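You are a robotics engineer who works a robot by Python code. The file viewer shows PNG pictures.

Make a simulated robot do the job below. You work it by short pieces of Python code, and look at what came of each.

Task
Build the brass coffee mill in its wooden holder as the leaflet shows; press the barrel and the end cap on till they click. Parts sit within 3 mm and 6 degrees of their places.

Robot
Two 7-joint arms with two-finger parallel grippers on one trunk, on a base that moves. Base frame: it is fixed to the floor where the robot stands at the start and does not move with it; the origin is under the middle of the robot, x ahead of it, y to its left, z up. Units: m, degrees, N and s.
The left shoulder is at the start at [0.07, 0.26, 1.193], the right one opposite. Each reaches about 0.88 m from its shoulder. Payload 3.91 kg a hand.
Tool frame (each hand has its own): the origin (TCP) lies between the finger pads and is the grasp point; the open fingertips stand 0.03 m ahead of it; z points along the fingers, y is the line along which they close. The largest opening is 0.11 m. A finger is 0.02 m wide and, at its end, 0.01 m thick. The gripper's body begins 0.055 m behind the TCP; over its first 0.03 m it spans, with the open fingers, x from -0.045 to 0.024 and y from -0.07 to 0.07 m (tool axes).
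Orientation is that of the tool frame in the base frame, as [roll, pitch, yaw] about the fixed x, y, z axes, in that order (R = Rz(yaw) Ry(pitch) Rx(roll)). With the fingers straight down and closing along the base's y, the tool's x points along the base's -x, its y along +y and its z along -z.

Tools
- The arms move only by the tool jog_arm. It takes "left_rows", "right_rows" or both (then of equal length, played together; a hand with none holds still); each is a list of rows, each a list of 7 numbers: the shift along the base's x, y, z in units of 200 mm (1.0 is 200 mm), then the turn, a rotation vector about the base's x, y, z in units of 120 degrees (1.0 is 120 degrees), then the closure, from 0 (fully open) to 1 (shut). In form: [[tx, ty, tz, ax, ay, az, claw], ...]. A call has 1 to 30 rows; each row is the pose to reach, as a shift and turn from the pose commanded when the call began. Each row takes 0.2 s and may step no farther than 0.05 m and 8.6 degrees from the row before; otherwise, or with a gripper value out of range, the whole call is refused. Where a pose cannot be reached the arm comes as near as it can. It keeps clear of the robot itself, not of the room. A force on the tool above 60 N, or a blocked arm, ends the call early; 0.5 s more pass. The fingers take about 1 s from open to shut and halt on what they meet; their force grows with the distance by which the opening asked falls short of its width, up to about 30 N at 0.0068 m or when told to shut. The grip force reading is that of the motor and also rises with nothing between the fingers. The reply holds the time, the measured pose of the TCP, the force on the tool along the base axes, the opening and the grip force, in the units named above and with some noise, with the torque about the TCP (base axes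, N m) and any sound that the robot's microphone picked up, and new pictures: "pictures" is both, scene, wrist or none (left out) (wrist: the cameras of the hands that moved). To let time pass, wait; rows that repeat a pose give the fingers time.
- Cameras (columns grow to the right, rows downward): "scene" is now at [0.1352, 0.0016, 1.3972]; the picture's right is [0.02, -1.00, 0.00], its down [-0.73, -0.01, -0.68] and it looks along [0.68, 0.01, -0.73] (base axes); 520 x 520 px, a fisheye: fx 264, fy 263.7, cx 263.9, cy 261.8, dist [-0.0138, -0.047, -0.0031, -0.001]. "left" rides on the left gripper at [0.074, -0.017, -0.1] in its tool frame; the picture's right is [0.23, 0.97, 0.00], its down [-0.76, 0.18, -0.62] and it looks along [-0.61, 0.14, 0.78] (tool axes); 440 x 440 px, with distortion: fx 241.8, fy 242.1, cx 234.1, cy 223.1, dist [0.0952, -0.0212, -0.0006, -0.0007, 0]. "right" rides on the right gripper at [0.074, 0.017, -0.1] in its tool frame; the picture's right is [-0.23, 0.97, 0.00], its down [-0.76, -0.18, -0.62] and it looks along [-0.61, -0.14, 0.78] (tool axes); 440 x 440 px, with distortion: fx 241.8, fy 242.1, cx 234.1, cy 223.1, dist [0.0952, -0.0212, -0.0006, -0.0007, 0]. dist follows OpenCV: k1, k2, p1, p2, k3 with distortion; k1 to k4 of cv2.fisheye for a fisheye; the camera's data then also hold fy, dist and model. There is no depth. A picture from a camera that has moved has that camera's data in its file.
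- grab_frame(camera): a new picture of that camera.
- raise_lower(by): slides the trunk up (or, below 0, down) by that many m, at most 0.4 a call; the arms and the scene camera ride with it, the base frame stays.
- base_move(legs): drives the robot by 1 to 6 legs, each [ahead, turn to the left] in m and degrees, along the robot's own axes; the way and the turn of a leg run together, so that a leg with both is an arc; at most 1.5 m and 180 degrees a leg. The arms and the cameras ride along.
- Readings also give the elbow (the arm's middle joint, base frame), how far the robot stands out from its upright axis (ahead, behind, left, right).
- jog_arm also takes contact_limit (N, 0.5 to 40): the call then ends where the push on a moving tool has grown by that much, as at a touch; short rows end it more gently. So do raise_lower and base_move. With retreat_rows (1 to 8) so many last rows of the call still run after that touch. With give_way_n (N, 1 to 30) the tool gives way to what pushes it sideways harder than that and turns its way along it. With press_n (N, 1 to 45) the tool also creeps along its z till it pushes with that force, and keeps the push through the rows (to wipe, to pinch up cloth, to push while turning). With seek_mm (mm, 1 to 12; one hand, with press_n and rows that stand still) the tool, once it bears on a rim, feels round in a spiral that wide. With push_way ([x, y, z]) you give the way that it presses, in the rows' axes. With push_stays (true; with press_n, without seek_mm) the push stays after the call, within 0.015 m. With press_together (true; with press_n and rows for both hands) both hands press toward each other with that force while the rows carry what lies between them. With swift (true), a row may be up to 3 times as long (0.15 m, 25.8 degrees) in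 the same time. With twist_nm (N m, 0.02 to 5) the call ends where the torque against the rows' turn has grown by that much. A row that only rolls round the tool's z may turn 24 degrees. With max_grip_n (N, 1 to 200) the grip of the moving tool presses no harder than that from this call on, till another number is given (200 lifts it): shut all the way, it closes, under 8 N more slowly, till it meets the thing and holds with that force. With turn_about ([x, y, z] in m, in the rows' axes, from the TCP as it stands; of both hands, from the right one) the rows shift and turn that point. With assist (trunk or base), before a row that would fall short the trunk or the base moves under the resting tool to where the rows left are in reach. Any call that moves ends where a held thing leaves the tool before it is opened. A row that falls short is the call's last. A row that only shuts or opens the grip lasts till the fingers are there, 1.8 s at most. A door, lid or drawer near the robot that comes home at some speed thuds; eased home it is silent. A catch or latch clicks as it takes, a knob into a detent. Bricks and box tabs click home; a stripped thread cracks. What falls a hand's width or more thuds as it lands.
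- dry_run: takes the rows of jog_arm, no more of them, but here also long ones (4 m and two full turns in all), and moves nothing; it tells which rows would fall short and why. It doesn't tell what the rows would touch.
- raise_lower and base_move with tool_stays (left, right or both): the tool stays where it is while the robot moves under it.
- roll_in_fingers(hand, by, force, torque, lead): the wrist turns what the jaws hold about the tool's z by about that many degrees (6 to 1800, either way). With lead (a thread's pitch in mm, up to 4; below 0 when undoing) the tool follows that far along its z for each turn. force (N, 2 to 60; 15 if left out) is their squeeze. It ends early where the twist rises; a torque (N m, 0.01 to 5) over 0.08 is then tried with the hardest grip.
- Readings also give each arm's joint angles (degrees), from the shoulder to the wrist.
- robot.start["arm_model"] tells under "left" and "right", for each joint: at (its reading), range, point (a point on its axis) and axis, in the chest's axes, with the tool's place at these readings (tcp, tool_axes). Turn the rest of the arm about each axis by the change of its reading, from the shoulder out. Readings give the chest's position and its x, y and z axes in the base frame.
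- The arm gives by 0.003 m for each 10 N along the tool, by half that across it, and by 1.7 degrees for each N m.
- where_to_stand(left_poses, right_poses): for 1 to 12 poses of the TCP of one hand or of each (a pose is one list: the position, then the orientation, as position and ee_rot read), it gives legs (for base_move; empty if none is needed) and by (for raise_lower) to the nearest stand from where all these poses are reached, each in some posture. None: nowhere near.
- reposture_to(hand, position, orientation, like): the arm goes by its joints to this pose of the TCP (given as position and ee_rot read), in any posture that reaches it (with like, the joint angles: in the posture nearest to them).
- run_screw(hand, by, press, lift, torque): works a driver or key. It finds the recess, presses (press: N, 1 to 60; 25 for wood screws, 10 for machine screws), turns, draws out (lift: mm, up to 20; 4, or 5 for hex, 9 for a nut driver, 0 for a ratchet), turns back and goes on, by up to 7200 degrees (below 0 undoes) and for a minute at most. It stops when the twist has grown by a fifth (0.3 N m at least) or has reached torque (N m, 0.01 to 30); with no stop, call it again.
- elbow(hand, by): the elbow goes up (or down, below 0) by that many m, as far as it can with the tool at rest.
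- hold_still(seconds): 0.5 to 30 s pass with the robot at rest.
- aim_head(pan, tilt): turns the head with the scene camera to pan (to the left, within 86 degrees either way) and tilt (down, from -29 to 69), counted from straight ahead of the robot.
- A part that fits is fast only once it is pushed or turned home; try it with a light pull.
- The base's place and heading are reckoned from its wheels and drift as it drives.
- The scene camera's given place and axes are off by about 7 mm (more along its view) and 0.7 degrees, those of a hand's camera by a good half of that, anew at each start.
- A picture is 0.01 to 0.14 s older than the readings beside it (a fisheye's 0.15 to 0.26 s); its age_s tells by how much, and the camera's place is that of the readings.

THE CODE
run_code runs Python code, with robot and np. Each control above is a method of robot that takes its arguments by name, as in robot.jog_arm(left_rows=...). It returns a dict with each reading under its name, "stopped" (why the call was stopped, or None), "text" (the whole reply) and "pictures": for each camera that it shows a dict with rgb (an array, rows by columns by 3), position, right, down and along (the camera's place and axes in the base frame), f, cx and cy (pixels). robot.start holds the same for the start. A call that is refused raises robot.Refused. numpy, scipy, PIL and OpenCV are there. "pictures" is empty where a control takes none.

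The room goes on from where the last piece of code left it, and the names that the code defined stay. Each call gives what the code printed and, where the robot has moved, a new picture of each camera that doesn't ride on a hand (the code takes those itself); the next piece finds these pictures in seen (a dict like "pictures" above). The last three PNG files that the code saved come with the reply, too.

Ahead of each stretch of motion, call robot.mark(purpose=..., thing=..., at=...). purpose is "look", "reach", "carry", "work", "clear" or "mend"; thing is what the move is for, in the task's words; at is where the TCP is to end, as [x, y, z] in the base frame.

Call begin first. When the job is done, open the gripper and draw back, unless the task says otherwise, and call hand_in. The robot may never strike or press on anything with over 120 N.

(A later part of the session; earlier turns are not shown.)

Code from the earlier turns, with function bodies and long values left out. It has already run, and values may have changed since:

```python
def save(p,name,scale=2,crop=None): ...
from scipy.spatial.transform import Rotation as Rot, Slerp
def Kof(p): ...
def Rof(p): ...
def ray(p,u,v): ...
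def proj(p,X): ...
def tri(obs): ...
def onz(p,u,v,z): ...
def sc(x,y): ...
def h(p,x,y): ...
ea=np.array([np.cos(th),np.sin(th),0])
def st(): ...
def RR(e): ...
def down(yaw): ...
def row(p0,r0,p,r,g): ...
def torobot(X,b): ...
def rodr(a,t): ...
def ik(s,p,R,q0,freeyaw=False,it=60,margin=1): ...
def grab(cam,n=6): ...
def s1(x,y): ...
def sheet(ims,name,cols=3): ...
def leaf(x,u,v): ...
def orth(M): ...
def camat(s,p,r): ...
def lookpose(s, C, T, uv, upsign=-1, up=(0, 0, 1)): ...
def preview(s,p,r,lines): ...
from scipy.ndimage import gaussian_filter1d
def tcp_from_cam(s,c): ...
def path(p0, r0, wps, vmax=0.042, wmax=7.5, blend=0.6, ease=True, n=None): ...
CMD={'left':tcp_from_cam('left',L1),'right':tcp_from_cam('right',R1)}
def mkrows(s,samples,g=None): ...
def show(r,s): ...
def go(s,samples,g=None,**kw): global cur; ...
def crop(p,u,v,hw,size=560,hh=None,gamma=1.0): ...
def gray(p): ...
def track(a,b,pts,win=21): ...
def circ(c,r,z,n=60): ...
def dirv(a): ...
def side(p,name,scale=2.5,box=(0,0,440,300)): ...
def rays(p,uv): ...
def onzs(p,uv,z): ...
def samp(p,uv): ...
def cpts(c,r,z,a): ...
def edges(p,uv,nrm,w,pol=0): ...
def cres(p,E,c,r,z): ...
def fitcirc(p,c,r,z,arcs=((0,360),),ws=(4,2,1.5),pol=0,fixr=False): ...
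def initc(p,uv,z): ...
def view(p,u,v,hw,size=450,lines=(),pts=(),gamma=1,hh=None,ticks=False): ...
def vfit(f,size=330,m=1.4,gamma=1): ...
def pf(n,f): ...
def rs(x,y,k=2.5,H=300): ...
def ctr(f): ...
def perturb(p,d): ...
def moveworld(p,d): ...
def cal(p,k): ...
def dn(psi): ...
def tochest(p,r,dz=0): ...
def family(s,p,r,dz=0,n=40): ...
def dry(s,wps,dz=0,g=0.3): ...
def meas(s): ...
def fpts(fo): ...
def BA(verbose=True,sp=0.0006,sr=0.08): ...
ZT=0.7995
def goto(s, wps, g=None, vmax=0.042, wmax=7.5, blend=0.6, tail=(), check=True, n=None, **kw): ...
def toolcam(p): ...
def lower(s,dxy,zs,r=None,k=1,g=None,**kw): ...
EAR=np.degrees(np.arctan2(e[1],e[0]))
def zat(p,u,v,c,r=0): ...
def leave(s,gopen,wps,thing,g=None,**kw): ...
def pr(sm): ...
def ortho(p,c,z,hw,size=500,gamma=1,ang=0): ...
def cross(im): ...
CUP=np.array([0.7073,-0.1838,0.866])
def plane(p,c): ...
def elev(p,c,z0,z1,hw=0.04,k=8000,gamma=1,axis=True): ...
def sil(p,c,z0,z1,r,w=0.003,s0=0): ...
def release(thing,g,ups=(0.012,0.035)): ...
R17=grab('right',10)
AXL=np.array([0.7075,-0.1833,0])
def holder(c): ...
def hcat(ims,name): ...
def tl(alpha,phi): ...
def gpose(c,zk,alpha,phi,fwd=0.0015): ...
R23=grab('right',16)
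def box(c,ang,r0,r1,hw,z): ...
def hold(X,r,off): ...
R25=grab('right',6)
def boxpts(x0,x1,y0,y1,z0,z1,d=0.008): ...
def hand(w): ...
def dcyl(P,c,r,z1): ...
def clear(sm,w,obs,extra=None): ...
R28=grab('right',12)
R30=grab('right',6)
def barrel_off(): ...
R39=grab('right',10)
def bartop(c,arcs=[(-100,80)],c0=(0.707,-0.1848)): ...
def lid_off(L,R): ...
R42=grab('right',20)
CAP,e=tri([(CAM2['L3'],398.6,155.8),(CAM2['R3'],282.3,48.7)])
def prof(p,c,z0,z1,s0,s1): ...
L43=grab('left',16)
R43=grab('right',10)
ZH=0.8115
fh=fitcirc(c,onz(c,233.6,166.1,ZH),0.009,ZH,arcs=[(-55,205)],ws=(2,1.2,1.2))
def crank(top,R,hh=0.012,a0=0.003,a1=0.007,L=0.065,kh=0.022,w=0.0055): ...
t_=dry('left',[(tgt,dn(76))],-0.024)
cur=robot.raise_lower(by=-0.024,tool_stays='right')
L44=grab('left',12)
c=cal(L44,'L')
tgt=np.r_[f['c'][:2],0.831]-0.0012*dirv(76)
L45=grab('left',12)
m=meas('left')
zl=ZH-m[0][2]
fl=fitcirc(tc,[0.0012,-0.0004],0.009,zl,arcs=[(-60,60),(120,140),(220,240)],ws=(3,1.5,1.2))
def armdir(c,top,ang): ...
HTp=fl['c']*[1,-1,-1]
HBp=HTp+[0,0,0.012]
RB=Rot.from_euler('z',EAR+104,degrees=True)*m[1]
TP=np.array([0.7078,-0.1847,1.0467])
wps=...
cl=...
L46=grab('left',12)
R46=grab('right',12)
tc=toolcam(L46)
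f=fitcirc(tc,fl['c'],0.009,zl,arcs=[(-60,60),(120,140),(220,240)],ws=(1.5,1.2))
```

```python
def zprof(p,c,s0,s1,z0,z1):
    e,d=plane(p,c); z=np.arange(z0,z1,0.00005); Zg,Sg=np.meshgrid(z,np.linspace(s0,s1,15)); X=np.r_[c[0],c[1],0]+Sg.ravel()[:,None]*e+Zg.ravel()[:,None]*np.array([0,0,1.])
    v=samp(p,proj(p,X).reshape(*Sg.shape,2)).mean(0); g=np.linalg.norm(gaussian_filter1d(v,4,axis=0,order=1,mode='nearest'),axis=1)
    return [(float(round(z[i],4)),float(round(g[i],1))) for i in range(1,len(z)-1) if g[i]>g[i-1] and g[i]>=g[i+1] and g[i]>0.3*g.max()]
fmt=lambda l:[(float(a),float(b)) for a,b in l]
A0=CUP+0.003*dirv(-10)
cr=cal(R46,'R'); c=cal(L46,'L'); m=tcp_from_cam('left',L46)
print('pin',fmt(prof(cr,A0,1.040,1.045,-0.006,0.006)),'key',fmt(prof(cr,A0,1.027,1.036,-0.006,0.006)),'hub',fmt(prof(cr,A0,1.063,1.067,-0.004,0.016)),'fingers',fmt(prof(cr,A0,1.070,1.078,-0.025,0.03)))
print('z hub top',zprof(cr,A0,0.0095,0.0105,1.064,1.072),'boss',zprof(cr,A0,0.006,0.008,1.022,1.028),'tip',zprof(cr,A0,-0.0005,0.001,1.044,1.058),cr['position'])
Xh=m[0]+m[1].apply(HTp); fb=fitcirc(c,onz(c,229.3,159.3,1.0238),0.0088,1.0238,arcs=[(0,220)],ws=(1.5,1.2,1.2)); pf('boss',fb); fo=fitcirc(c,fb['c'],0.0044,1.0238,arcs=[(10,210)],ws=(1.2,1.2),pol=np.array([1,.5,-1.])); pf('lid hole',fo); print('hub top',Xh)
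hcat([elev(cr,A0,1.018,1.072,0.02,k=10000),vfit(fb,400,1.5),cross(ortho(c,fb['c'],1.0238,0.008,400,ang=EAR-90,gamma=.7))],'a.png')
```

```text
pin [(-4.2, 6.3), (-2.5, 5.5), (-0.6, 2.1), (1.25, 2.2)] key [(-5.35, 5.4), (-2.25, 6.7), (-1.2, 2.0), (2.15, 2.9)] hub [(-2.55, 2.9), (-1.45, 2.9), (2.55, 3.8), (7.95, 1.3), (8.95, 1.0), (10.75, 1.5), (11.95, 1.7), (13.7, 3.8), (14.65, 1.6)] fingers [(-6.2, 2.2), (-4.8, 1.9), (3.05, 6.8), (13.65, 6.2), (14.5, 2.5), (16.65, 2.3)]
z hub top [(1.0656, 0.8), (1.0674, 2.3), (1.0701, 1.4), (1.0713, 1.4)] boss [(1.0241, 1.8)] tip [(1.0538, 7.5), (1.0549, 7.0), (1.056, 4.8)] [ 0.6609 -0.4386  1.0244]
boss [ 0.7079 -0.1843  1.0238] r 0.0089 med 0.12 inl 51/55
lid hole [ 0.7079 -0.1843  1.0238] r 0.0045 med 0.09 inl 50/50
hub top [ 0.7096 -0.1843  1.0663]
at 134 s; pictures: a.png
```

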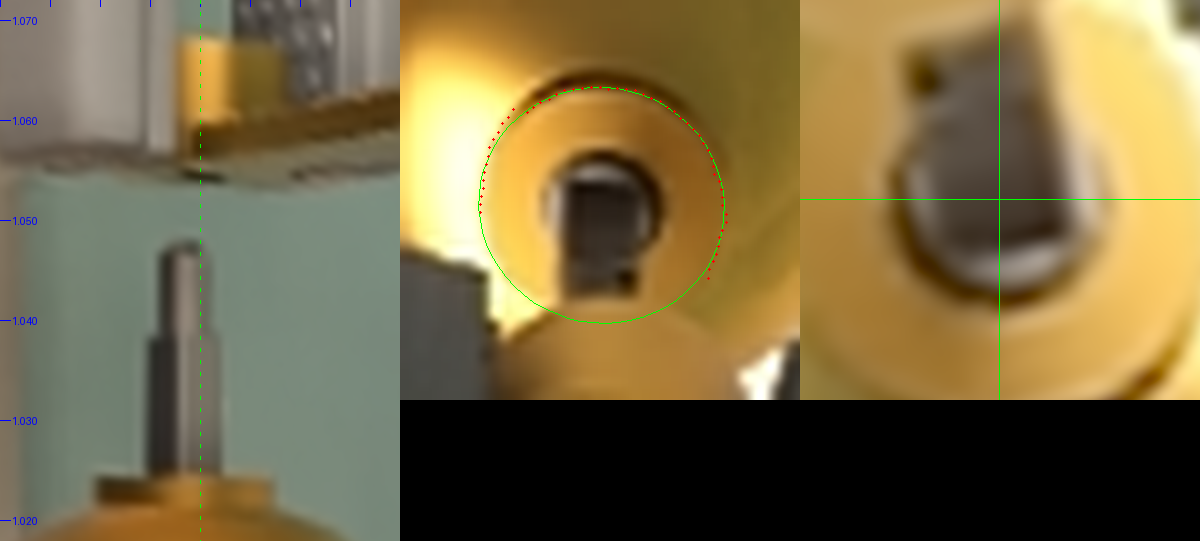

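```python
P=np.array([fb['c']+0.0023*dirv(EAR+180)+s*dirv(EAR-90) for s in np.linspace(-.0016,.0016,12)]); u=proj(c,P); t=u[-1]-u[0];t/=np.linalg.norm(t)
E=edges(c,u,np.tile([t[1],-t[0]],(12,1)),1.3); X=onzs(c,E,1.0238); print('key edge vs ears',np.degrees(np.polyfit((X-fb['c'])@dirv(EAR-90),(X-fb['c'])@dirv(EAR),1)[0]),len(E))
for R in (R23,R25,R28,R30,R39,R42,R43,R46):
    q=cal(R,'R'); print(fmt(prof(q,A0,1.027,1.036,-0.008,0.006)))
p,r=meas('left')
lower('left',(-0.0016,0.0),p[2]-np.array([0.002,0.0042,0.0052]),Rot.from_euler('z',1.7,degrees=True)*r)
def hub_off():
    L=grab('left',12);R=grab('right',12); cr=cal(R,'R'); c=cal(L,'L'); m=tcp_from_cam('left',L); Xh=m[0]+m[1].apply(HTp); z=Xh[2]
    print('key',fmt(prof(cr,A0,1.0255,1.032,-0.006,0.006)),'hub',fmt(prof(cr,A0,z-.003,z+.0005,0.005,0.012)),'fingers',fmt(prof(cr,A0,z+.004,z+.012,-0.012,0.02)))
    print('z hub top',zprof(cr,A0,0.000,0.002,z-.003,z+.006),'boss',zprof(cr,A0,-0.008,-0.006,1.022,1.028))
    fb=fitcirc(c,Xh,0.0089,1.0238,arcs=[(10,210)],ws=(1.5,1.2,1.2),fixr=True); pf('boss',fb); print('hub top',Xh,'off mm',(Xh-fb['c'])*1e3)
    pf('in hand',fitcirc(toolcam(L),fl['c'],0.009,zl,arcs=[(-60,60),(120,140),(220,240)],ws=(1.5,1.2)))
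    hcat([elev(cr,A0,1.012,1.072,0.025,k=10000),view(c,228,175,35,600,[circ(fb['c'],.0089,1.0238)])],'a.png'); return L,R
L47,R47=hub_off()
```

```text
key edge vs ears 12.206701893899513 12
[(-4.45, 4.7), (-1.55, 8.1), (-0.55, 3.0)]
[(-4.25, 4.7), (-1.55, 5.9), (3.3, 1.5)]
[(-5.05, 5.2), (-2.2, 8.1)]
[(-4.95, 4.8), (-1.85, 6.0), (2.55, 1.6)]
[(-3.6, 4.8), (-0.55, 7.4), (0.45, 2.2)]
[(-3.6, 5.4), (-0.7, 4.3), (4.1, 2.3)]
[(-4.2, 5.9), (-1.35, 5.2), (3.5, 2.5)]
[(-5.4, 5.4), (-2.25, 6.7), (-1.2, 2.0), (2.15, 2.9)]
t 135.6 stopped: None | pos [0.7069, -0.1884, 1.0791] rot [-179.9, -0.1, 112.1] F [-0.8, -0.1, -0.2] T [0.0, 0.03, 0.03] w 0.017 gf 30.3 q [129.1, 6.2, -113.9, 91.6, -70.1, 38.5, 121.6]
    left joints allow a turn about the tool's z of : [310.0, -50.0]
    tcp(cam) [ 0.7062 -0.1873  1.0806] err mm [-1.691  -1.9509  0.4571] deg [ 0.16  0.09 -0.26]
key [(-5.4, 5.5), (-2.6, 5.0), (2.25, 3.0)] hub [(5.35, 1.5), (6.2, 1.7), (7.85, 1.8), (10.8, 5.0), (11.7, 1.8)] fingers [(-8.95, 2.2), (-7.95, 2.0), (-5.5, 1.2), (0.05, 3.0), (10.75, 3.3), (11.95, 1.0), (13.9, 3.0), (15.2, 1.6)]
z hub top [(1.0621, 1.2), (1.0632, 3.3)] boss [(1.0242, 5.8)]
boss [ 0.7075 -0.1846  1.0238] r 0.0089 med 0.13 inl 44/50
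hub top [ 0.7062 -0.1862  1.0616] off mm [-1.2527 -1.5926 37.7518]
in hand [ 0.0011 -0.0005 -0.019 ] r 0.0087 med 0.10 inl 36/40
at 136 s; pictures: scene, a.png
```

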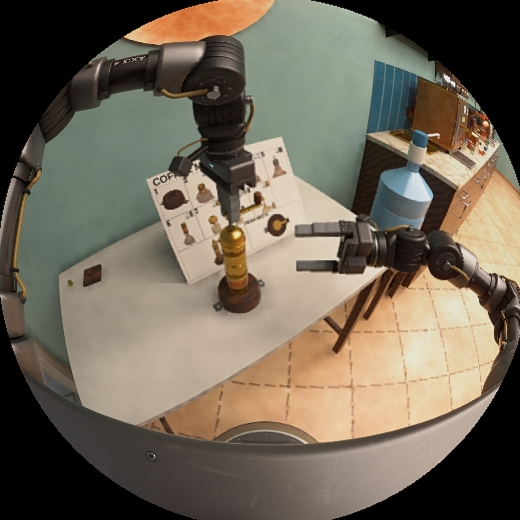

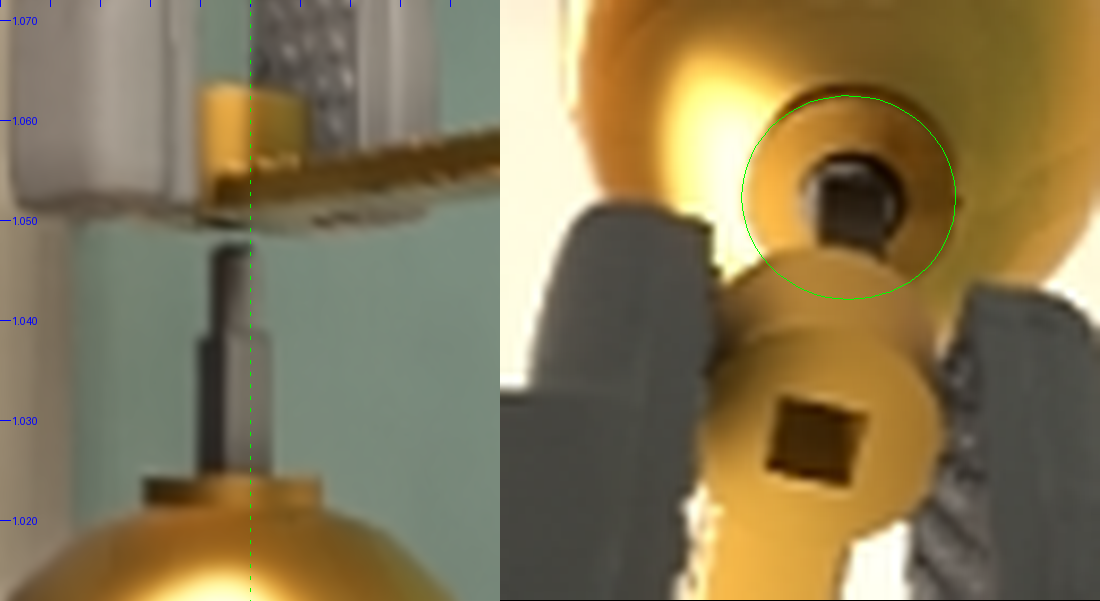

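```python
p,r=meas('left')
lower('left',(0.0010,0.0013),p[2]-np.array([0.0004,0.0008]),k=2)
L48,R48=hub_off()
```

```text
t 136.3 stopped: None | pos [0.7095, -0.1863, 1.0781] rot [-179.9, -0.1, 112.1] F [0.7, 0.5, -0.1] T [0.02, 0.0, 0.0] w 0.017 gf 30.1 q [129.0, 6.4, -114.1, 91.5, -70.1, 38.4, 121.3]
    left joints allow a turn about the tool's z of : [310.0, -50.0]
    tcp(cam) [ 0.7084 -0.1854  1.08  ] err mm [1.2045 0.5373 0.1892] deg [-0.12 -0.08  0.06]
key [(-5.45, 5.6), (-2.4, 4.6), (2.25, 3.5)] hub [(6.3, 1.3), (9.2, 2.5), (10.2, 2.0), (11.8, 2.3)] fingers [(-7.55, 2.1), (-6.15, 1.6), (-4.3, 1.4), (1.2, 4.6), (11.9, 4.3), (12.8, 1.6), (15.05, 2.4), (16.4, 1.5)]
z hub top [(1.0625, 2.7)] boss [(1.0242, 5.8)]
boss [ 0.7085 -0.1841  1.0238] r 0.0089 med 0.18 inl 43/50
hub top [ 0.7084 -0.1844  1.0609] off mm [-0.0459 -0.317  37.1388]
in hand [ 0.001  -0.0005 -0.019 ] r 0.0088 med 0.11 inl 37/40
at 136 s; pictures: scene, a.png
```

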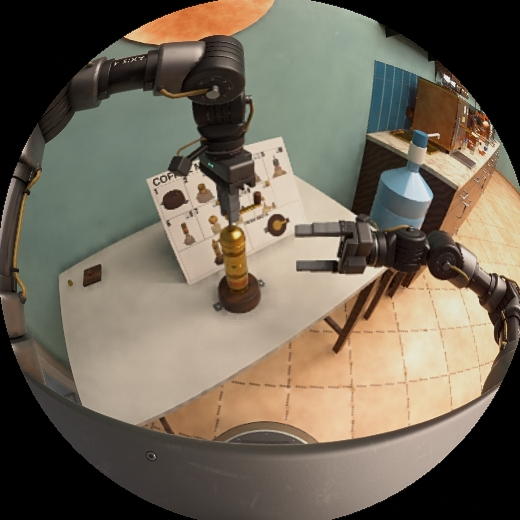

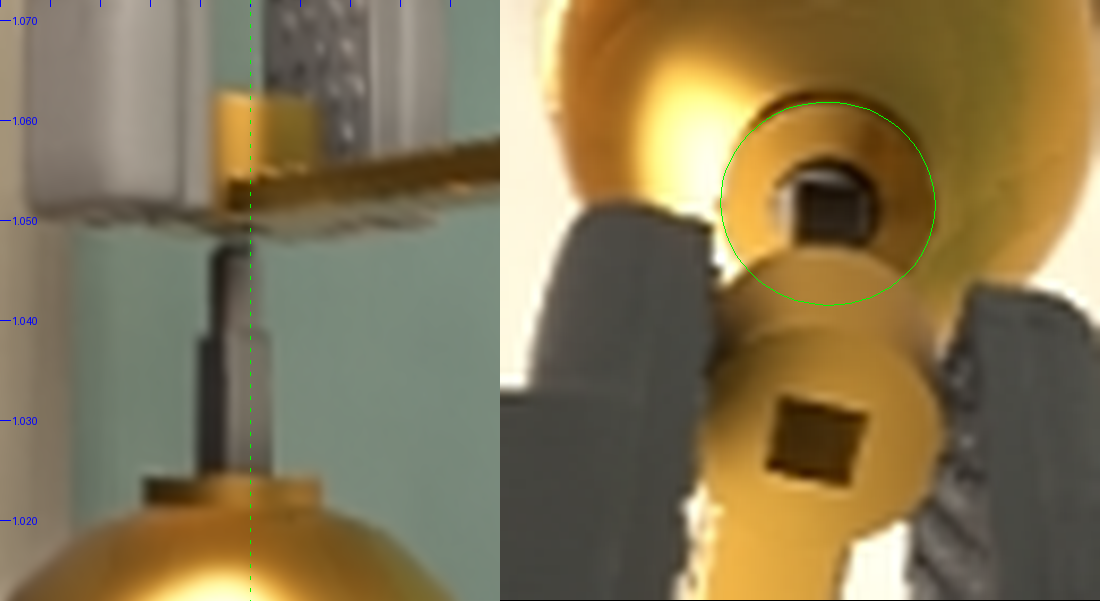

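```python
p,r=meas('left')
lower('left',(0.00005,0.0002),p[2]-np.arange(1,23)*0.0014,contact_limit=5)
L49,R49=hub_off()
```

```text
t 140.9 stopped: stopped in row 20 (left hand): the force on the tool changed by as much as was asked; the commanded pose now lies on the row's line, as far along as the tool got | pos [0.7086, -0.1864, 1.0547] rot [180.0, -0.1, 112.1] F [0.7, 0.1, 1.4] T [0.01, 0.02, -0.01] w 0.017 gf 29.6 q [126.8, 6.8, -114.8, 93.7, -67.9, 35.4, 123.5]
    left joints allow a turn about the tool's z of : [310.0, -50.0]
    stopped in row 20 (left hand) : the force on the tool changed by as much as was asked; the commanded pose now lies on the row's line, as far along as the tool got
    tcp(cam) [ 0.7076 -0.1861  1.0553] err mm [-0.8349 -0.8583  6.0891] deg [ 0.17  0.04 -0.2 ]
key [(-4.35, 5.6)] hub [(6.2, 2.0), (8.7, 2.5), (11.6, 5.5)] fingers [(-7.85, 2.0), (-6.55, 2.5), (-4.25, 7.2), (-2.65, 5.2), (-1.15, 3.3), (11.6, 2.8), (14.8, 2.9)]
z hub top [(1.0367, 4.3)] boss [(1.0247, 4.6)]
boss [ 0.7074 -0.1853  1.0238] r 0.0089 med 0.21 inl 39/50
hub top [ 0.7076 -0.185   1.0362] off mm [ 0.2427  0.2725 12.431 ]
in hand [ 0.0011 -0.0005 -0.019 ] r 0.0088 med 0.12 inl 39/40
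at 141 s; pictures: scene, a.png
```

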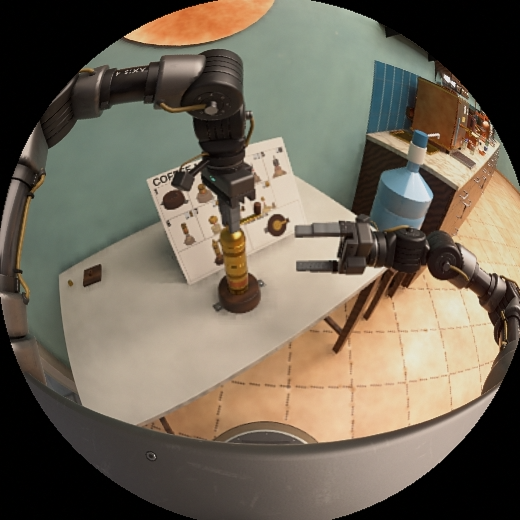

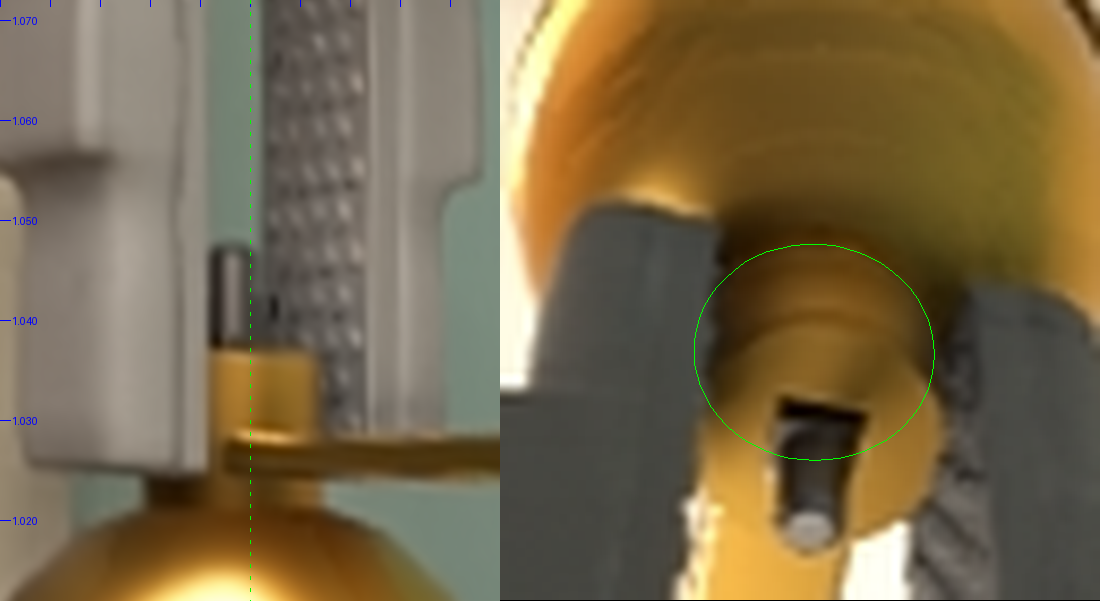

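```python
print('wall a',onz(cal(L43,'L'),335,50,0.08)@ea)
release('crank',0.66,ups=(0.012,0.038))
L50=grab('left',16)
wps=[([0.74,-0.02,1.10],dn(103)),([CAP[0]-0.015,CAP[1]-0.03,0.92],dn(91)),([CAP[0],CAP[1],0.857],dn(90))]
sm=path(*meas('left'),wps); cl=clear(sm,0.037,dict(shaft=(TP,.004,1.048),stand=([.883,.274],.05,.825))); print(cl,max(((p+r.apply(hand(.037)))@ea).max() for p,r in sm)); assert min(cl.values())>0.008
robot.mark(purpose='reach',thing='end cap',at=[CAP[0],CAP[1],0.832])
goto('left',wps)
L51=grab('left',16); R51=grab('right',16)
hcat([view(L50,228,170,65,500),view(L51,228,165,25,500,ticks=True),elev(cal(R17,'R'),CAP,0.79,0.83,0.015,k=12000)],'a.png'); side(R51,'r.png',3,(100,0,440,200))
```

```text
wall a 1.2381116621386903
t 142.5 stopped: None | pos [0.7074, -0.1854, 1.0907] rot [-179.9, -0.1, 112.1] F [0.6, -0.5, -0.8] T [-0.01, 0.01, -0.01] w 0.0369 gf 0.1 q [130.3, 6.3, -114.1, 91.1, -70.5, 39.8, 120.8]
    left joints allow a turn about the tool's z of : [310.0, -50.0]
    tcp(cam) [ 0.7065 -0.1851  1.091 ] err mm [-1.1408  0.9994 -2.2972] deg [0.06 0.05 0.13]
{'shaft': 0.016, 'stand': 0.033, 'leaflet': 0.087, 'table': 0.027, 'right': 0.092} 1.0178308773443085
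t 146.5 stopped: None | pos [0.8707, 0.3717, 0.8588] rot [-179.9, 0.3, 89.9] F [-0.8, 0.0, -0.4] T [0.01, -0.01, -0.04] w 0.0369 gf 0.1 q [103.7, 54.5, -132.6, 52.1, -69.1, 25.5, 14.9]
    left joints allow a turn about the tool's z of : [190.0, -170.0]
    tcp(cam) [0.87   0.3725 0.8585] err mm [1.0206 2.6889 1.5384] deg [-0.35  0.05 -0.08]
at 147 s; pictures: scene, a.png, r.png
```

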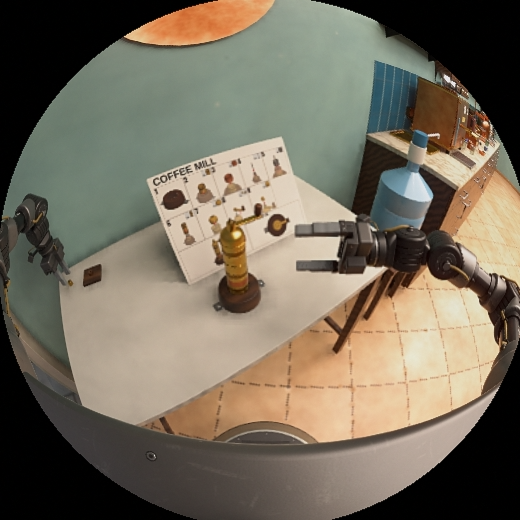

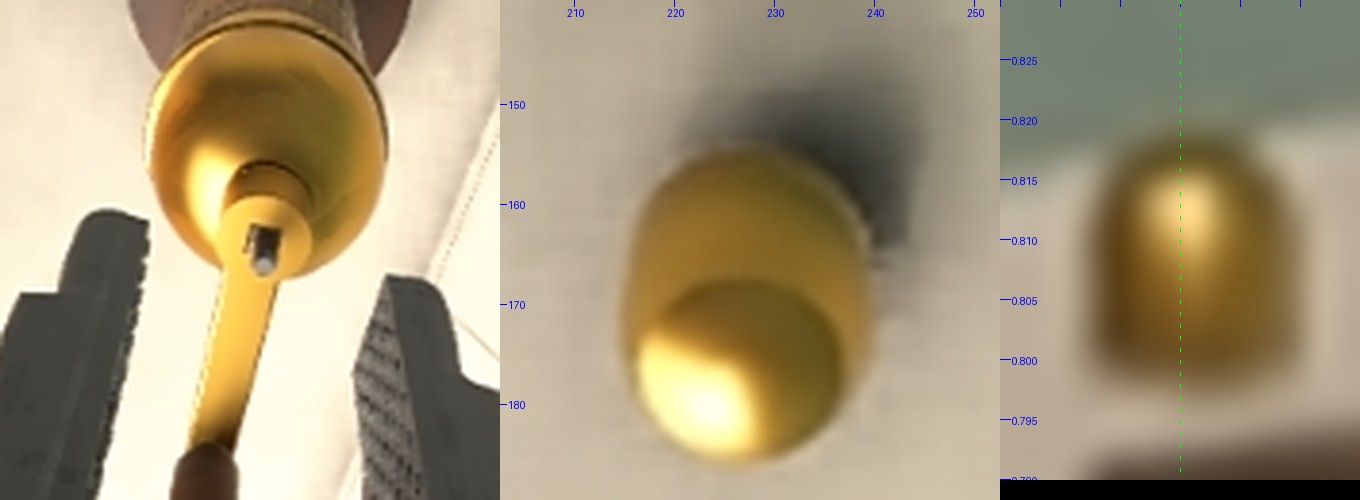

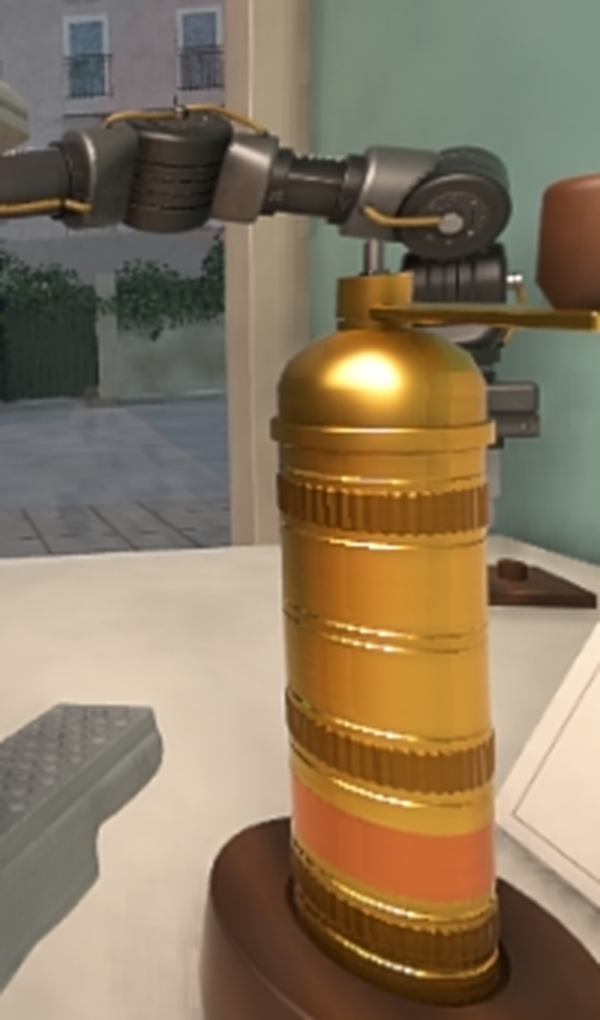

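```python
c=cal(L51,'L'); f=fitcirc(c,onz(c,227.3,165.5,ZT),0.0087,ZT,arcs=[(15,170)],ws=(2,1.2,1.2),pol=np.array([-.6,0,1.])); pf('cap bottom',f)
f2=fitcirc(c,onz(c,226.6,176.5,0.8155),0.007,0.8155,ws=(2,1.2,1.2)); pf('cap crown',f2)
hcat([vfit(f,400,2),vfit(f2,400,2)],'b.png')
assert f['rms']<0.2 and np.linalg.norm(f['c'][:2]-f2['c'][:2])<0.0015
tgt=np.r_[(f['c'][:2]+f2['c'][:2])/2,0.8327]-0.0009*dirv(90)
goto('left',[(tgt,dn(90))],vmax=0.012,tail=[1.0])
L52=grab('left',12); m=meas('left'); zl=ZT-m[0][2]; tc=toolcam(L52)
fl=fitcirc(tc,[0.001,-0.0004],f['r'],zl,arcs=[(-55,55)],ws=(3,1.5,1.2),pol=np.array([-.6,0,1.]),fixr=True); pf('in hand bottom',fl)
fl2=fitcirc(tc,fl['c'],f2['r'],zl+0.016,ws=(2,1.5,1.2)); pf('in hand crown',fl2)
hcat([vfit(fl,450,2.2),vfit(fl2,450,2.2)],'a.png')
```

```text
cap bottom [0.8683 0.3699 0.7995] r 0.0082 med 0.08 inl 39/39
cap crown [0.8689 0.3695 0.8155] r 0.0069 med 0.10 inl 85/90
t 148.3 stopped: None | pos [0.8704, 0.367, 0.8328] rot [-180.0, -0.2, 90.2] F [-0.3, 0.1, 0.7] T [0.03, -0.02, 0.03] w 0.0163 gf 29.7 q [98.7, 55.1, -127.0, 52.3, -68.6, 21.6, 15.6]
    left joints allow a turn about the tool's z of : [190.0, -170.0]
    tcp(cam) [0.8699 0.367  0.8336] err mm [ 1.2364 -1.8657  0.884 ] deg [0.23 0.06 0.21]
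in hand bottom [ 0.0026 -0.0002 -0.0341] r 0.0082 med 0.12 inl 28/28
in hand crown [ 0.0026 -0.0005 -0.0181] r 0.0068 med 0.11 inl 80/90
at 148 s; pictures: scene, b.png, a.png
```

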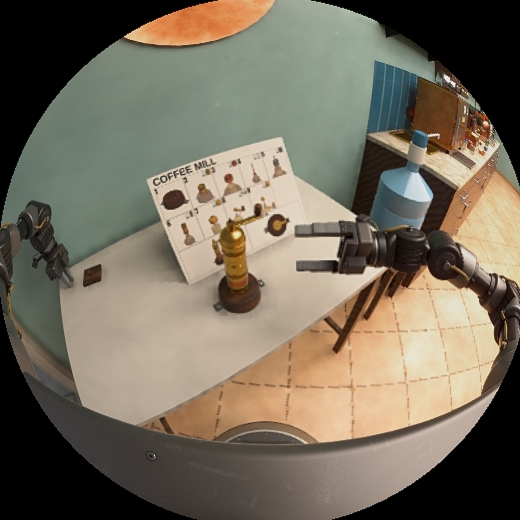

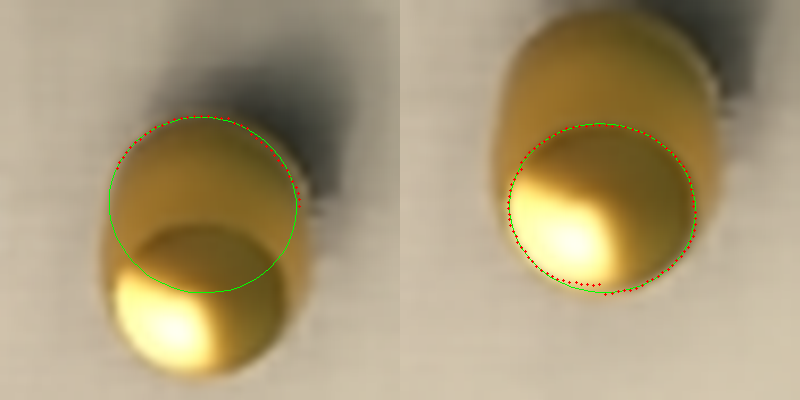

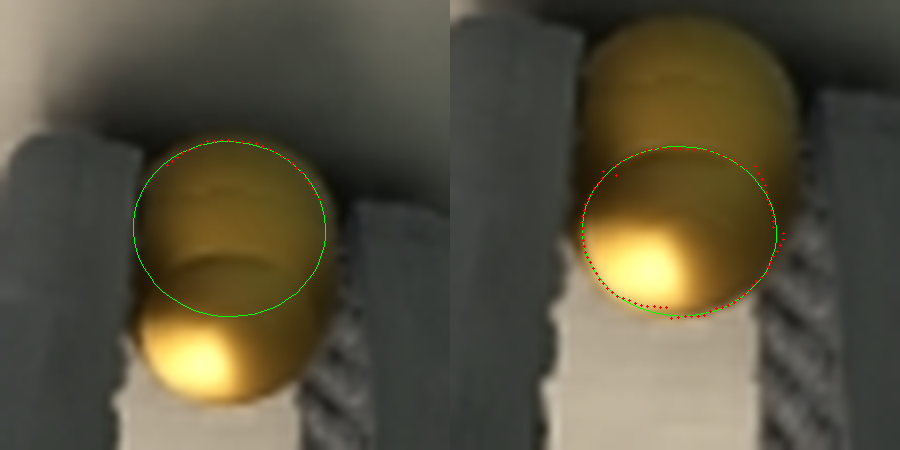

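```python
CB=np.array([0.0026,0.0004,0.0341]); RB=Rot.from_euler('z',-100,degrees=True)*m[1]
wps=[(m[0]+[-0.003,-0.003,0.045],m[1]),([0.80,0.18,1.01],dn(52)),([0.735,-0.04,1.11],dn(12)),hold([TP[0],TP[1]+0.005,1.070],RB,CB),hold([*TP[:2],1.053],RB,CB)]
cl=clear(path(*meas('left'),wps)[:-1],0.017,dict(shaft=(TP,.004,1.048),knob=(TP+0.065*dirv(-68),.008,1.052),stand=([.883,.274],.05,.825))); print(cl); assert min(cl.values())>0.008
robot.mark(purpose='carry',thing='end cap',at=list(hold([*TP[:2],1.038],RB,CB)[0]))
goto('left',wps,vmax=0.032)
def cap_off():
    L=grab('left',12);R=grab('right',12); cr=cal(R,'R'); c=cal(L,'L'); m=tcp_from_cam('left',L); X=m[0]+m[1].apply(CB); z=X[2]
    print('pin',fmt(prof(cr,A0,1.0395,1.044,-0.006,0.006)),'hub',sil(cr,A0,1.030,1.035,0.009),'cap',sil(cr,A0,z+.001,z+.003,0.0085,0.004))
    print('z cap',zprof(cr,A0,-0.0075,-0.0055,z-.004,z+.004),'hub top',zprof(cr,A0,-0.008,-0.0065,1.034,1.039))
    fb=fitcirc(c,TP,0.009,1.0358,arcs=[(-35,85)],ws=(2.5,1.2,1.2),fixr=True); pf('hub',fb); print('cap bottom',X,'off mm',(X-fb['c'])*1e3)
    fr_=fitcirc(c,TP,0.0268,0.988,arcs=[(-50,60)],ws=(2.5,1.2,1.2),fixr=True); pf('barrel lip',fr_)
    hcat([elev(cr,A0,1.018,1.078,0.022,k=10000),view(c,228,168,35,600,[circ(fb['c'],.009,1.0358),circ(X,.0085,z)]),view(c,228,168,35,600)],'a.png'); return L,R
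L53,R53=cap_off()
```

```text
{'shaft': 0.016, 'knob': 0.042, 'stand': 0.03, 'leaflet': 0.098, 'table': 0.023, 'right': 0.087}
t 153.4 stopped: None | pos [0.7021, -0.1874, 1.0847] rot [179.9, -0.2, -9.8] F [0.3, -0.1, 0.6] T [0.0, -0.02, -0.02] w 0.0163 gf 30.1 q [130.9, 6.4, -115.3, 93.4, -67.4, 39.2, 1.6]
    left joints allow a turn about the tool's z of : [190.0, -170.0]
    tcp(cam) [ 0.701  -0.1855  1.0853] err mm [-4.1281 -1.6097 -1.7643] deg [-0.18  0.1   0.04]
pin [(-4.25, 6.3), (-2.55, 4.3), (-0.9, 3.0), (0.5, 3.7)] hub [-1.85  8.85] cap [-1.75  6.45]
z cap [(1.0514, 5.1), (1.0534, 3.5)] hub top [(1.0372, 3.9)]
hub [ 0.7096 -0.1847  1.0358] r 0.0090 med 0.35 inl 24/30
cap bottom [ 0.7036 -0.1864  1.0512] off mm [-5.9828 -1.7462 15.434 ]
barrel lip [ 0.7065 -0.1844  0.988 ] r 0.0268 med 0.35 inl 24/28
at 153 s; pictures: scene, a.png
```

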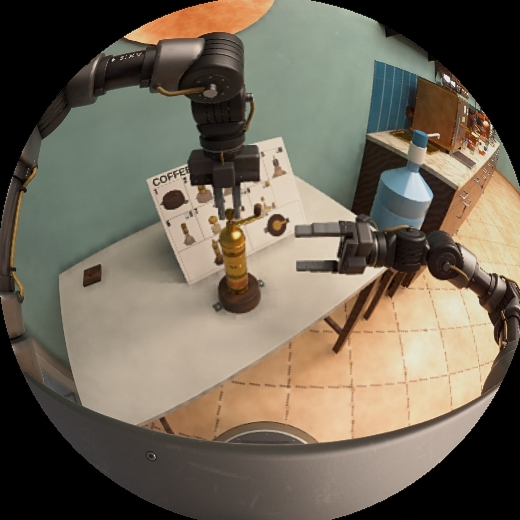

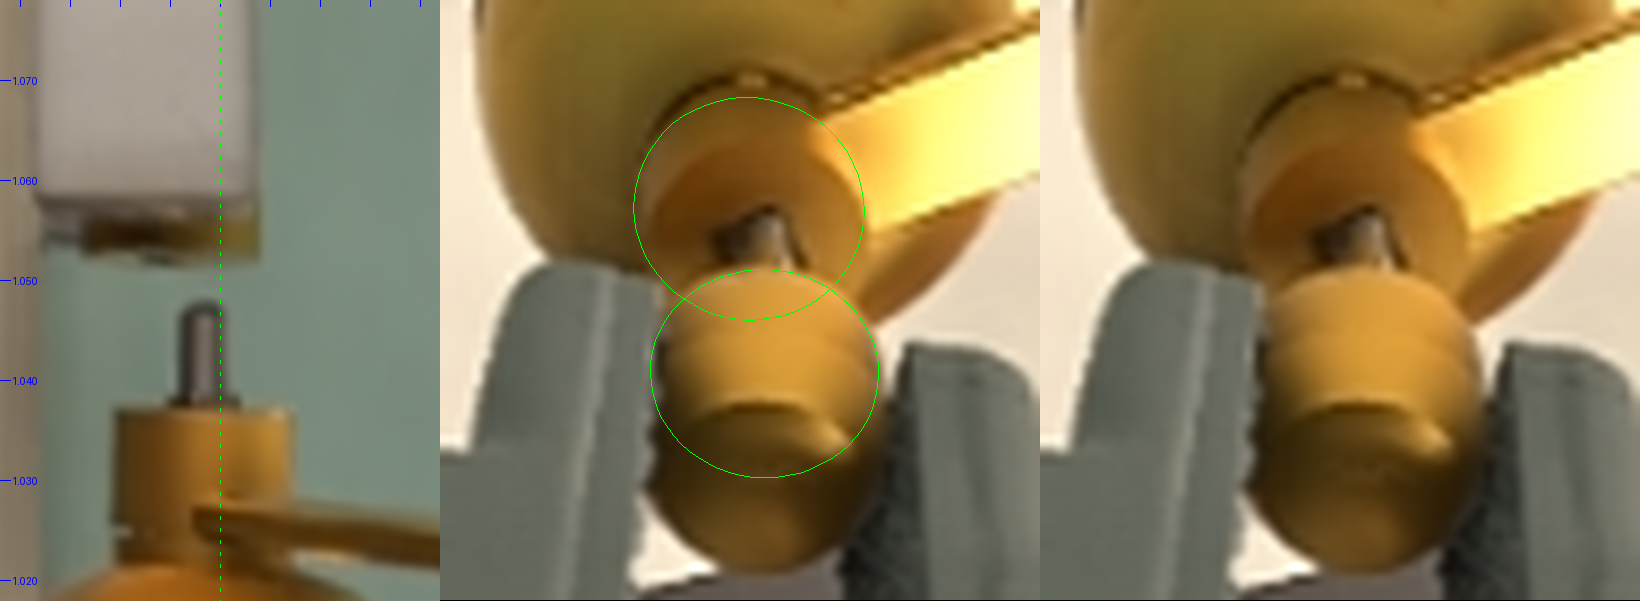

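```python
def cap_off(L=None,R=None,uv=None,s0=-0.002):
    L=L or grab('left',12);R=R or grab('right',12); cr=cal(R,'R'); c=cal(L,'L'); m=tcp_from_cam('left',L); X=m[0]+m[1].apply(CB); z=X[2]
    print('pin',fmt(prof(cr,A0,1.0395,1.044,-0.006,0.006)),'hub',sil(cr,A0,1.030,1.035,0.009),'cap',fmt(prof(cr,A0,z+.0018,z+.003,-0.018,0.012)))
    print('z cap',zprof(cr,A0,s0+0.006,s0+0.008,z-.004,z+.004),'hub top',zprof(cr,A0,-0.008,-0.0065,1.034,1.039))
    fr_=fitcirc(c,[0.7068,-0.1847],0.0268,0.988,arcs=[(-50,60)],ws=(2.5,1.2,1.2),fixr=True); pf('barrel lip',fr_)
    fb=fitcirc(c,onz(c,*uv,1.0358) if uv else fr_['c']+DL,0.009,1.0358,arcs=[(-130,110)],ws=(1.3,1.2,1.2),fixr=True); pf('hub',fb); print('cap bottom',X,'off mm',(X-fb['c'])*1e3)
    fc_=fitcirc(c,X,0.0085,z,arcs=[(-75,65)],ws=(1.3,1.2,1.2),fixr=True); pf('cap rim',fc_)
    hcat([elev(cr,A0,1.018,1.078,0.022,k=10000),view(c,228,168,35,600,[circ(fb['c'],.009,1.0358),circ(fc_['c'],.0085,z)],np.r_[fb['E'],fc_['E']])],'a.png'); return L,R,fb['c']-fr_['c']
_,_,DL=cap_off(L53,R53,(230.1,160.3),-0.005)
```

```text
pin [(-4.25, 6.3), (-2.55, 4.3), (-0.9, 3.0), (0.5, 3.7)] hub [-1.85  8.85] cap [(-17.8, 1.3), (-14.05, 2.7), (4.0, 3.9)]
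z cap [(1.0518, 1.9)] hub top [(1.0372, 3.9)]
barrel lip [ 0.7052 -0.1854  0.988 ] r 0.0268 med 0.11 inl 24/28
hub [ 0.7063 -0.1857  1.0358] r 0.0090 med 0.24 inl 54/60
cap bottom [ 0.7036 -0.1864  1.0512] off mm [-2.6959 -0.7358 15.434 ]
cap rim [ 0.704  -0.1864  1.0512] r 0.0085 med 0.11 inl 32/35
at 153 s; pictures: a.png
```

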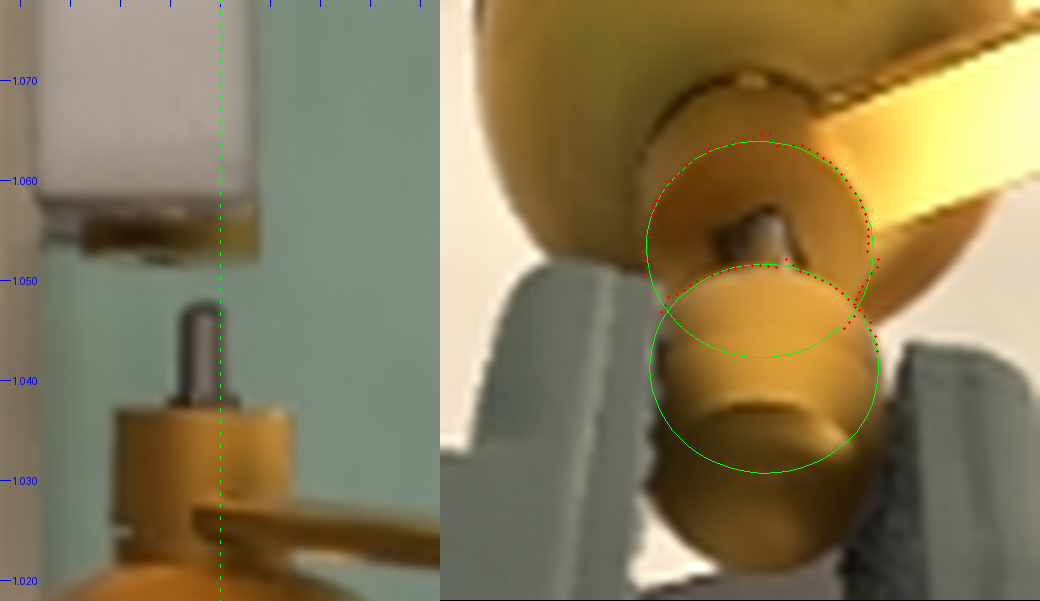

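```python
p,r=meas('left')
lower('left',(0.0027,0.0006),p[2]-np.array([0.001,0.0022]),k=2)
L54,R54,_=cap_off()
```

```text
t 154.1 stopped: None | pos [0.7058, -0.1848, 1.0825] rot [179.9, -0.1, -9.7] F [-0.8, -0.2, 0.4] T [0.02, 0.0, -0.02] w 0.0163 gf 30.0 q [130.8, 6.5, -115.8, 92.9, -67.4, 39.3, 1.0]
    left joints allow a turn about the tool's z of : [190.0, -170.0]
    tcp(cam) [ 0.7061 -0.1834  1.0842] err mm [2.3496 1.5087 1.0376] deg [ 0.    0.03 -0.  ]
pin [(-4.0, 5.7), (-2.35, 4.5), (-0.9, 3.0), (0.55, 3.4)] hub [-1.75  8.95] cap [(-17.65, 1.0), (-15.35, 1.3), (-13.55, 1.7), (-10.05, 3.9), (4.3, 1.3), (7.85, 3.7)]
z cap [(1.0506, 2.1)] hub top [(1.0374, 4.6)]
barrel lip [ 0.706  -0.1857  0.988 ] r 0.0268 med 0.24 inl 24/28
hub [ 0.7075 -0.1853  1.0358] r 0.0090 med 0.19 inl 59/60
cap bottom [ 0.7086 -0.1843  1.0501] off mm [ 1.112   1.0247 14.2703]
cap rim [ 0.7091 -0.1843  1.0501] r 0.0085 med 0.10 inl 32/35
at 154 s; pictures: scene, a.png
```

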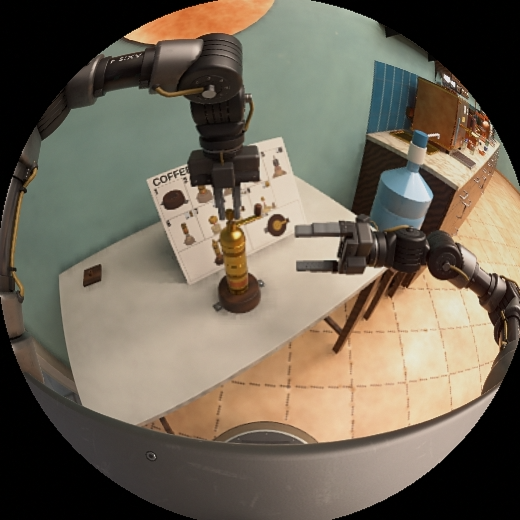

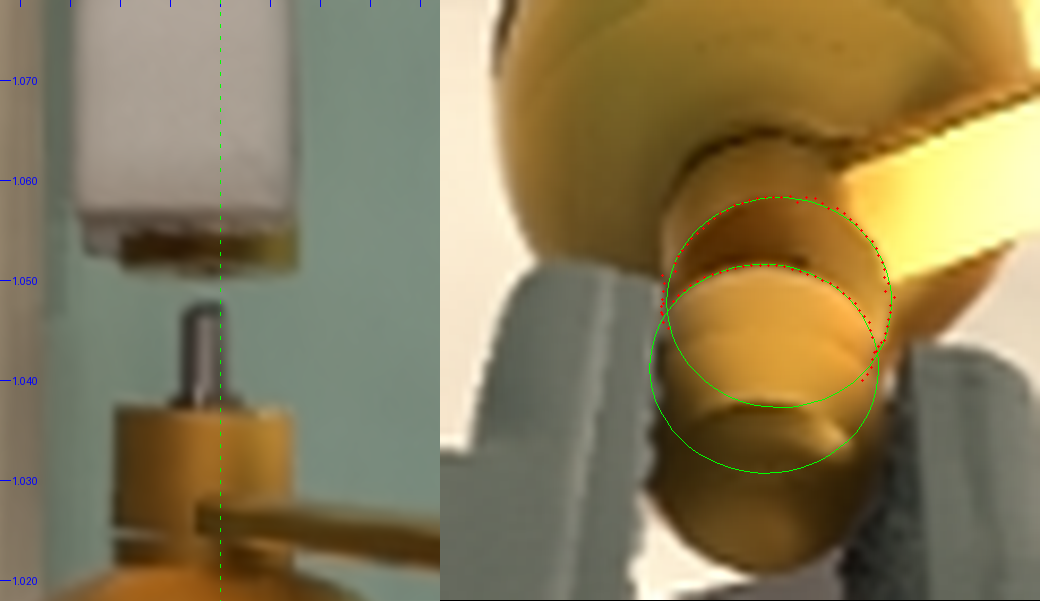

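```python
p,r=meas('left')
lower('left',(-0.0008,-0.0009),p[2]-np.array([0.0005,0.001]),k=2)
L55,R55,_=cap_off()
```

```text
t 154.5 stopped: None | pos [0.7054, -0.1857, 1.0828] rot [179.9, -0.2, -9.7] F [-0.2, -0.3, -0.1] T [0.02, -0.03, 0.04] w 0.0163 gf 30.1 q [130.7, 6.3, -115.8, 92.7, -67.4, 39.3, 1.0]
    left joints allow a turn about the tool's z of : [190.0, -170.0]
    tcp(cam) [ 0.7044 -0.184   1.0843] err mm [-0.9229  0.2662  1.1636] deg [ 0.05 -0.1   0.02]
pin [(-4.0, 6.7), (-2.35, 4.3), (-0.65, 2.7), (0.8, 3.5)] hub [-1.8  8.9] cap [(-13.2, 1.2), (-10.0, 4.6), (7.85, 3.6)]
z cap [(1.0502, 1.9), (1.0514, 1.8)] hub top [(1.0373, 4.0)]
barrel lip [ 0.7065 -0.1844  0.988 ] r 0.0268 med 0.25 inl 21/28
hub [ 0.706  -0.1849  1.0358] r 0.0090 med 0.11 inl 56/60
cap bottom [ 0.707  -0.1849  1.0502] off mm [ 0.9783  0.0105 14.4377]
cap rim [ 0.7074 -0.1849  1.0502] r 0.0085 med 0.11 inl 34/35
at 155 s; pictures: scene, a.png
```

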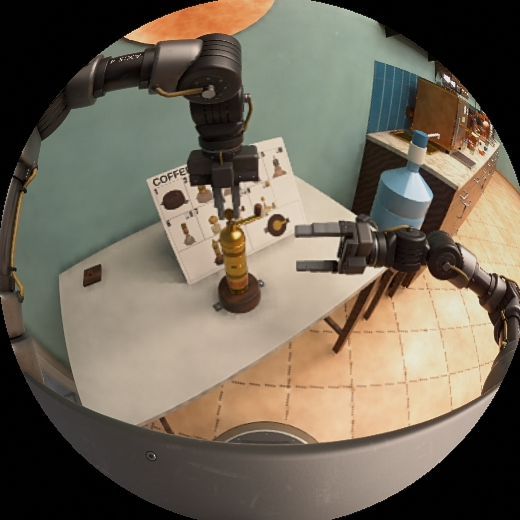

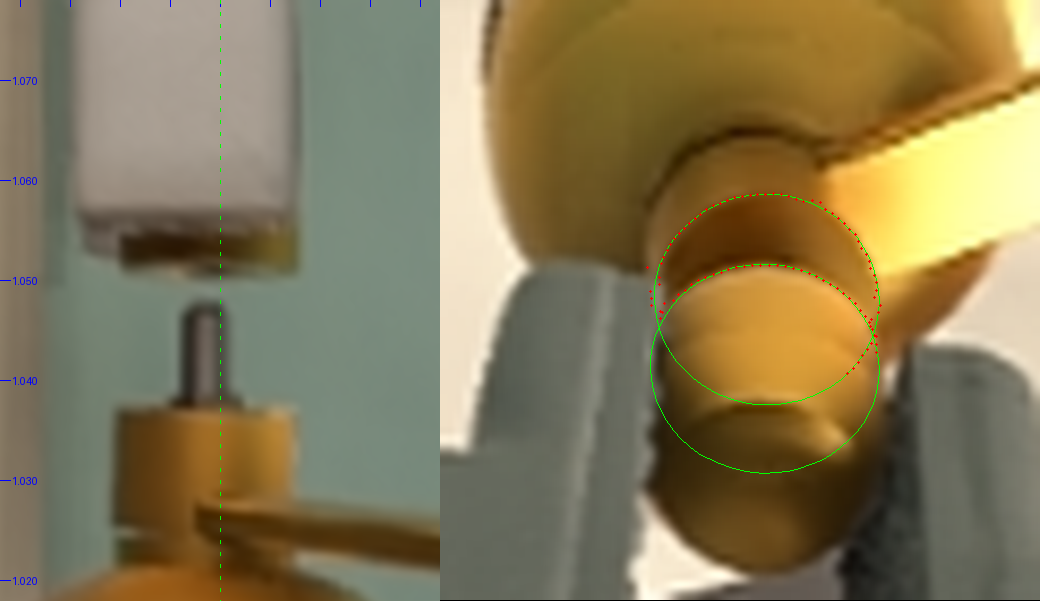

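```python
p,r=meas('left')
lower('left',(-0.0005,0.0),p[2]-np.arange(1,15)*0.0012,contact_limit=6)
L56=grab('left',8);R56=grab('right',10)
hcat([elev(cal(R56,'R'),A0,1.018,1.078,0.022,k=10000),view(L56,228,168,35,600)],'a.png')
```

```text
t 157.6 stopped: stopped in row 13 (left hand): the force on the tool changed by as much as was asked; the commanded pose now lies on the row's line, as far along as the tool got | pos [0.7052, -0.186, 1.0727] rot [179.9, -0.2, -9.7] F [0.4, 1.2, 1.0] T [0.0, -0.01, 0.02] w 0.0163 gf 29.9 q [129.5, 6.5, -115.6, 93.6, -67.0, 37.7, 1.8]
    left joints allow a turn about the tool's z of : [190.0, -170.0]
    stopped in row 13 (left hand) : the force on the tool changed by as much as was asked; the commanded pose now lies on the row's line, as far along as the tool got
    tcp(cam) [ 0.7055 -0.1851  1.0736] err mm [ 1.595  -1.073   6.0491] deg [ 0.04  0.12 -0.05]
at 158 s; pictures: scene, a.png
```

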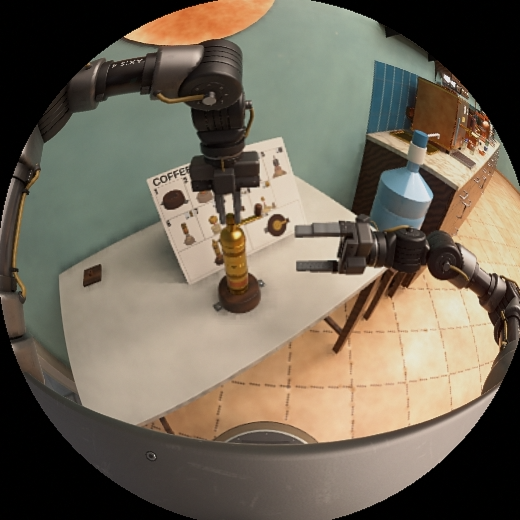

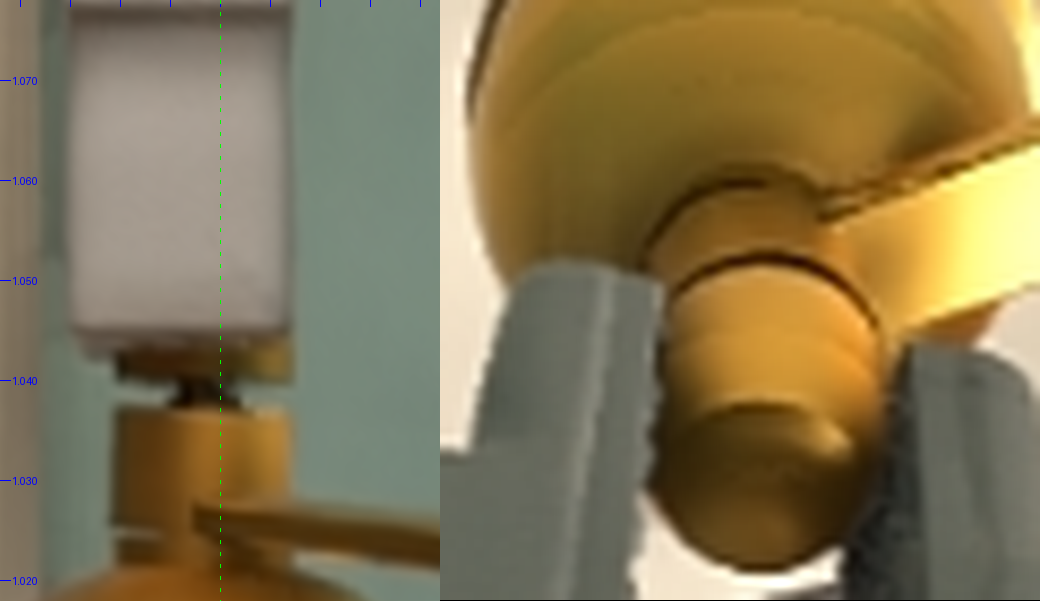

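```python
p,r=meas('left')
robot.mark(purpose='work',thing='end cap',at=list(p-[0,0,0.002]))
lower('left',(0.0,0.0002),p[2]-np.arange(1,8)*0.00115,contact_limit=28)
L57=grab('left',8);R57=grab('right',10)
hcat([elev(cal(R57,'R'),A0,1.018,1.078,0.022,k=10000),view(L57,228,168,35,600)],'a.png')
```

```text
t 159.3 stopped: None | pos [0.7051, -0.1857, 1.0702] rot [179.9, -0.5, -9.6] F [0.9, 1.2, 14.0] T [0.03, -0.09, 0.01] w 0.0163 gf 30.5 q [129.3, 6.8, -115.4, 94.1, -66.9, 37.0, 2.2]
    left joints allow a turn about the tool's z of : [190.0, -170.0]
    heard : snap
    tcp(cam) [ 0.7036 -0.1829  1.0716] err mm [-1.8842  1.942   6.0737] deg [-0.13 -0.29  0.02]
at 159 s; pictures: scene, a.png
```

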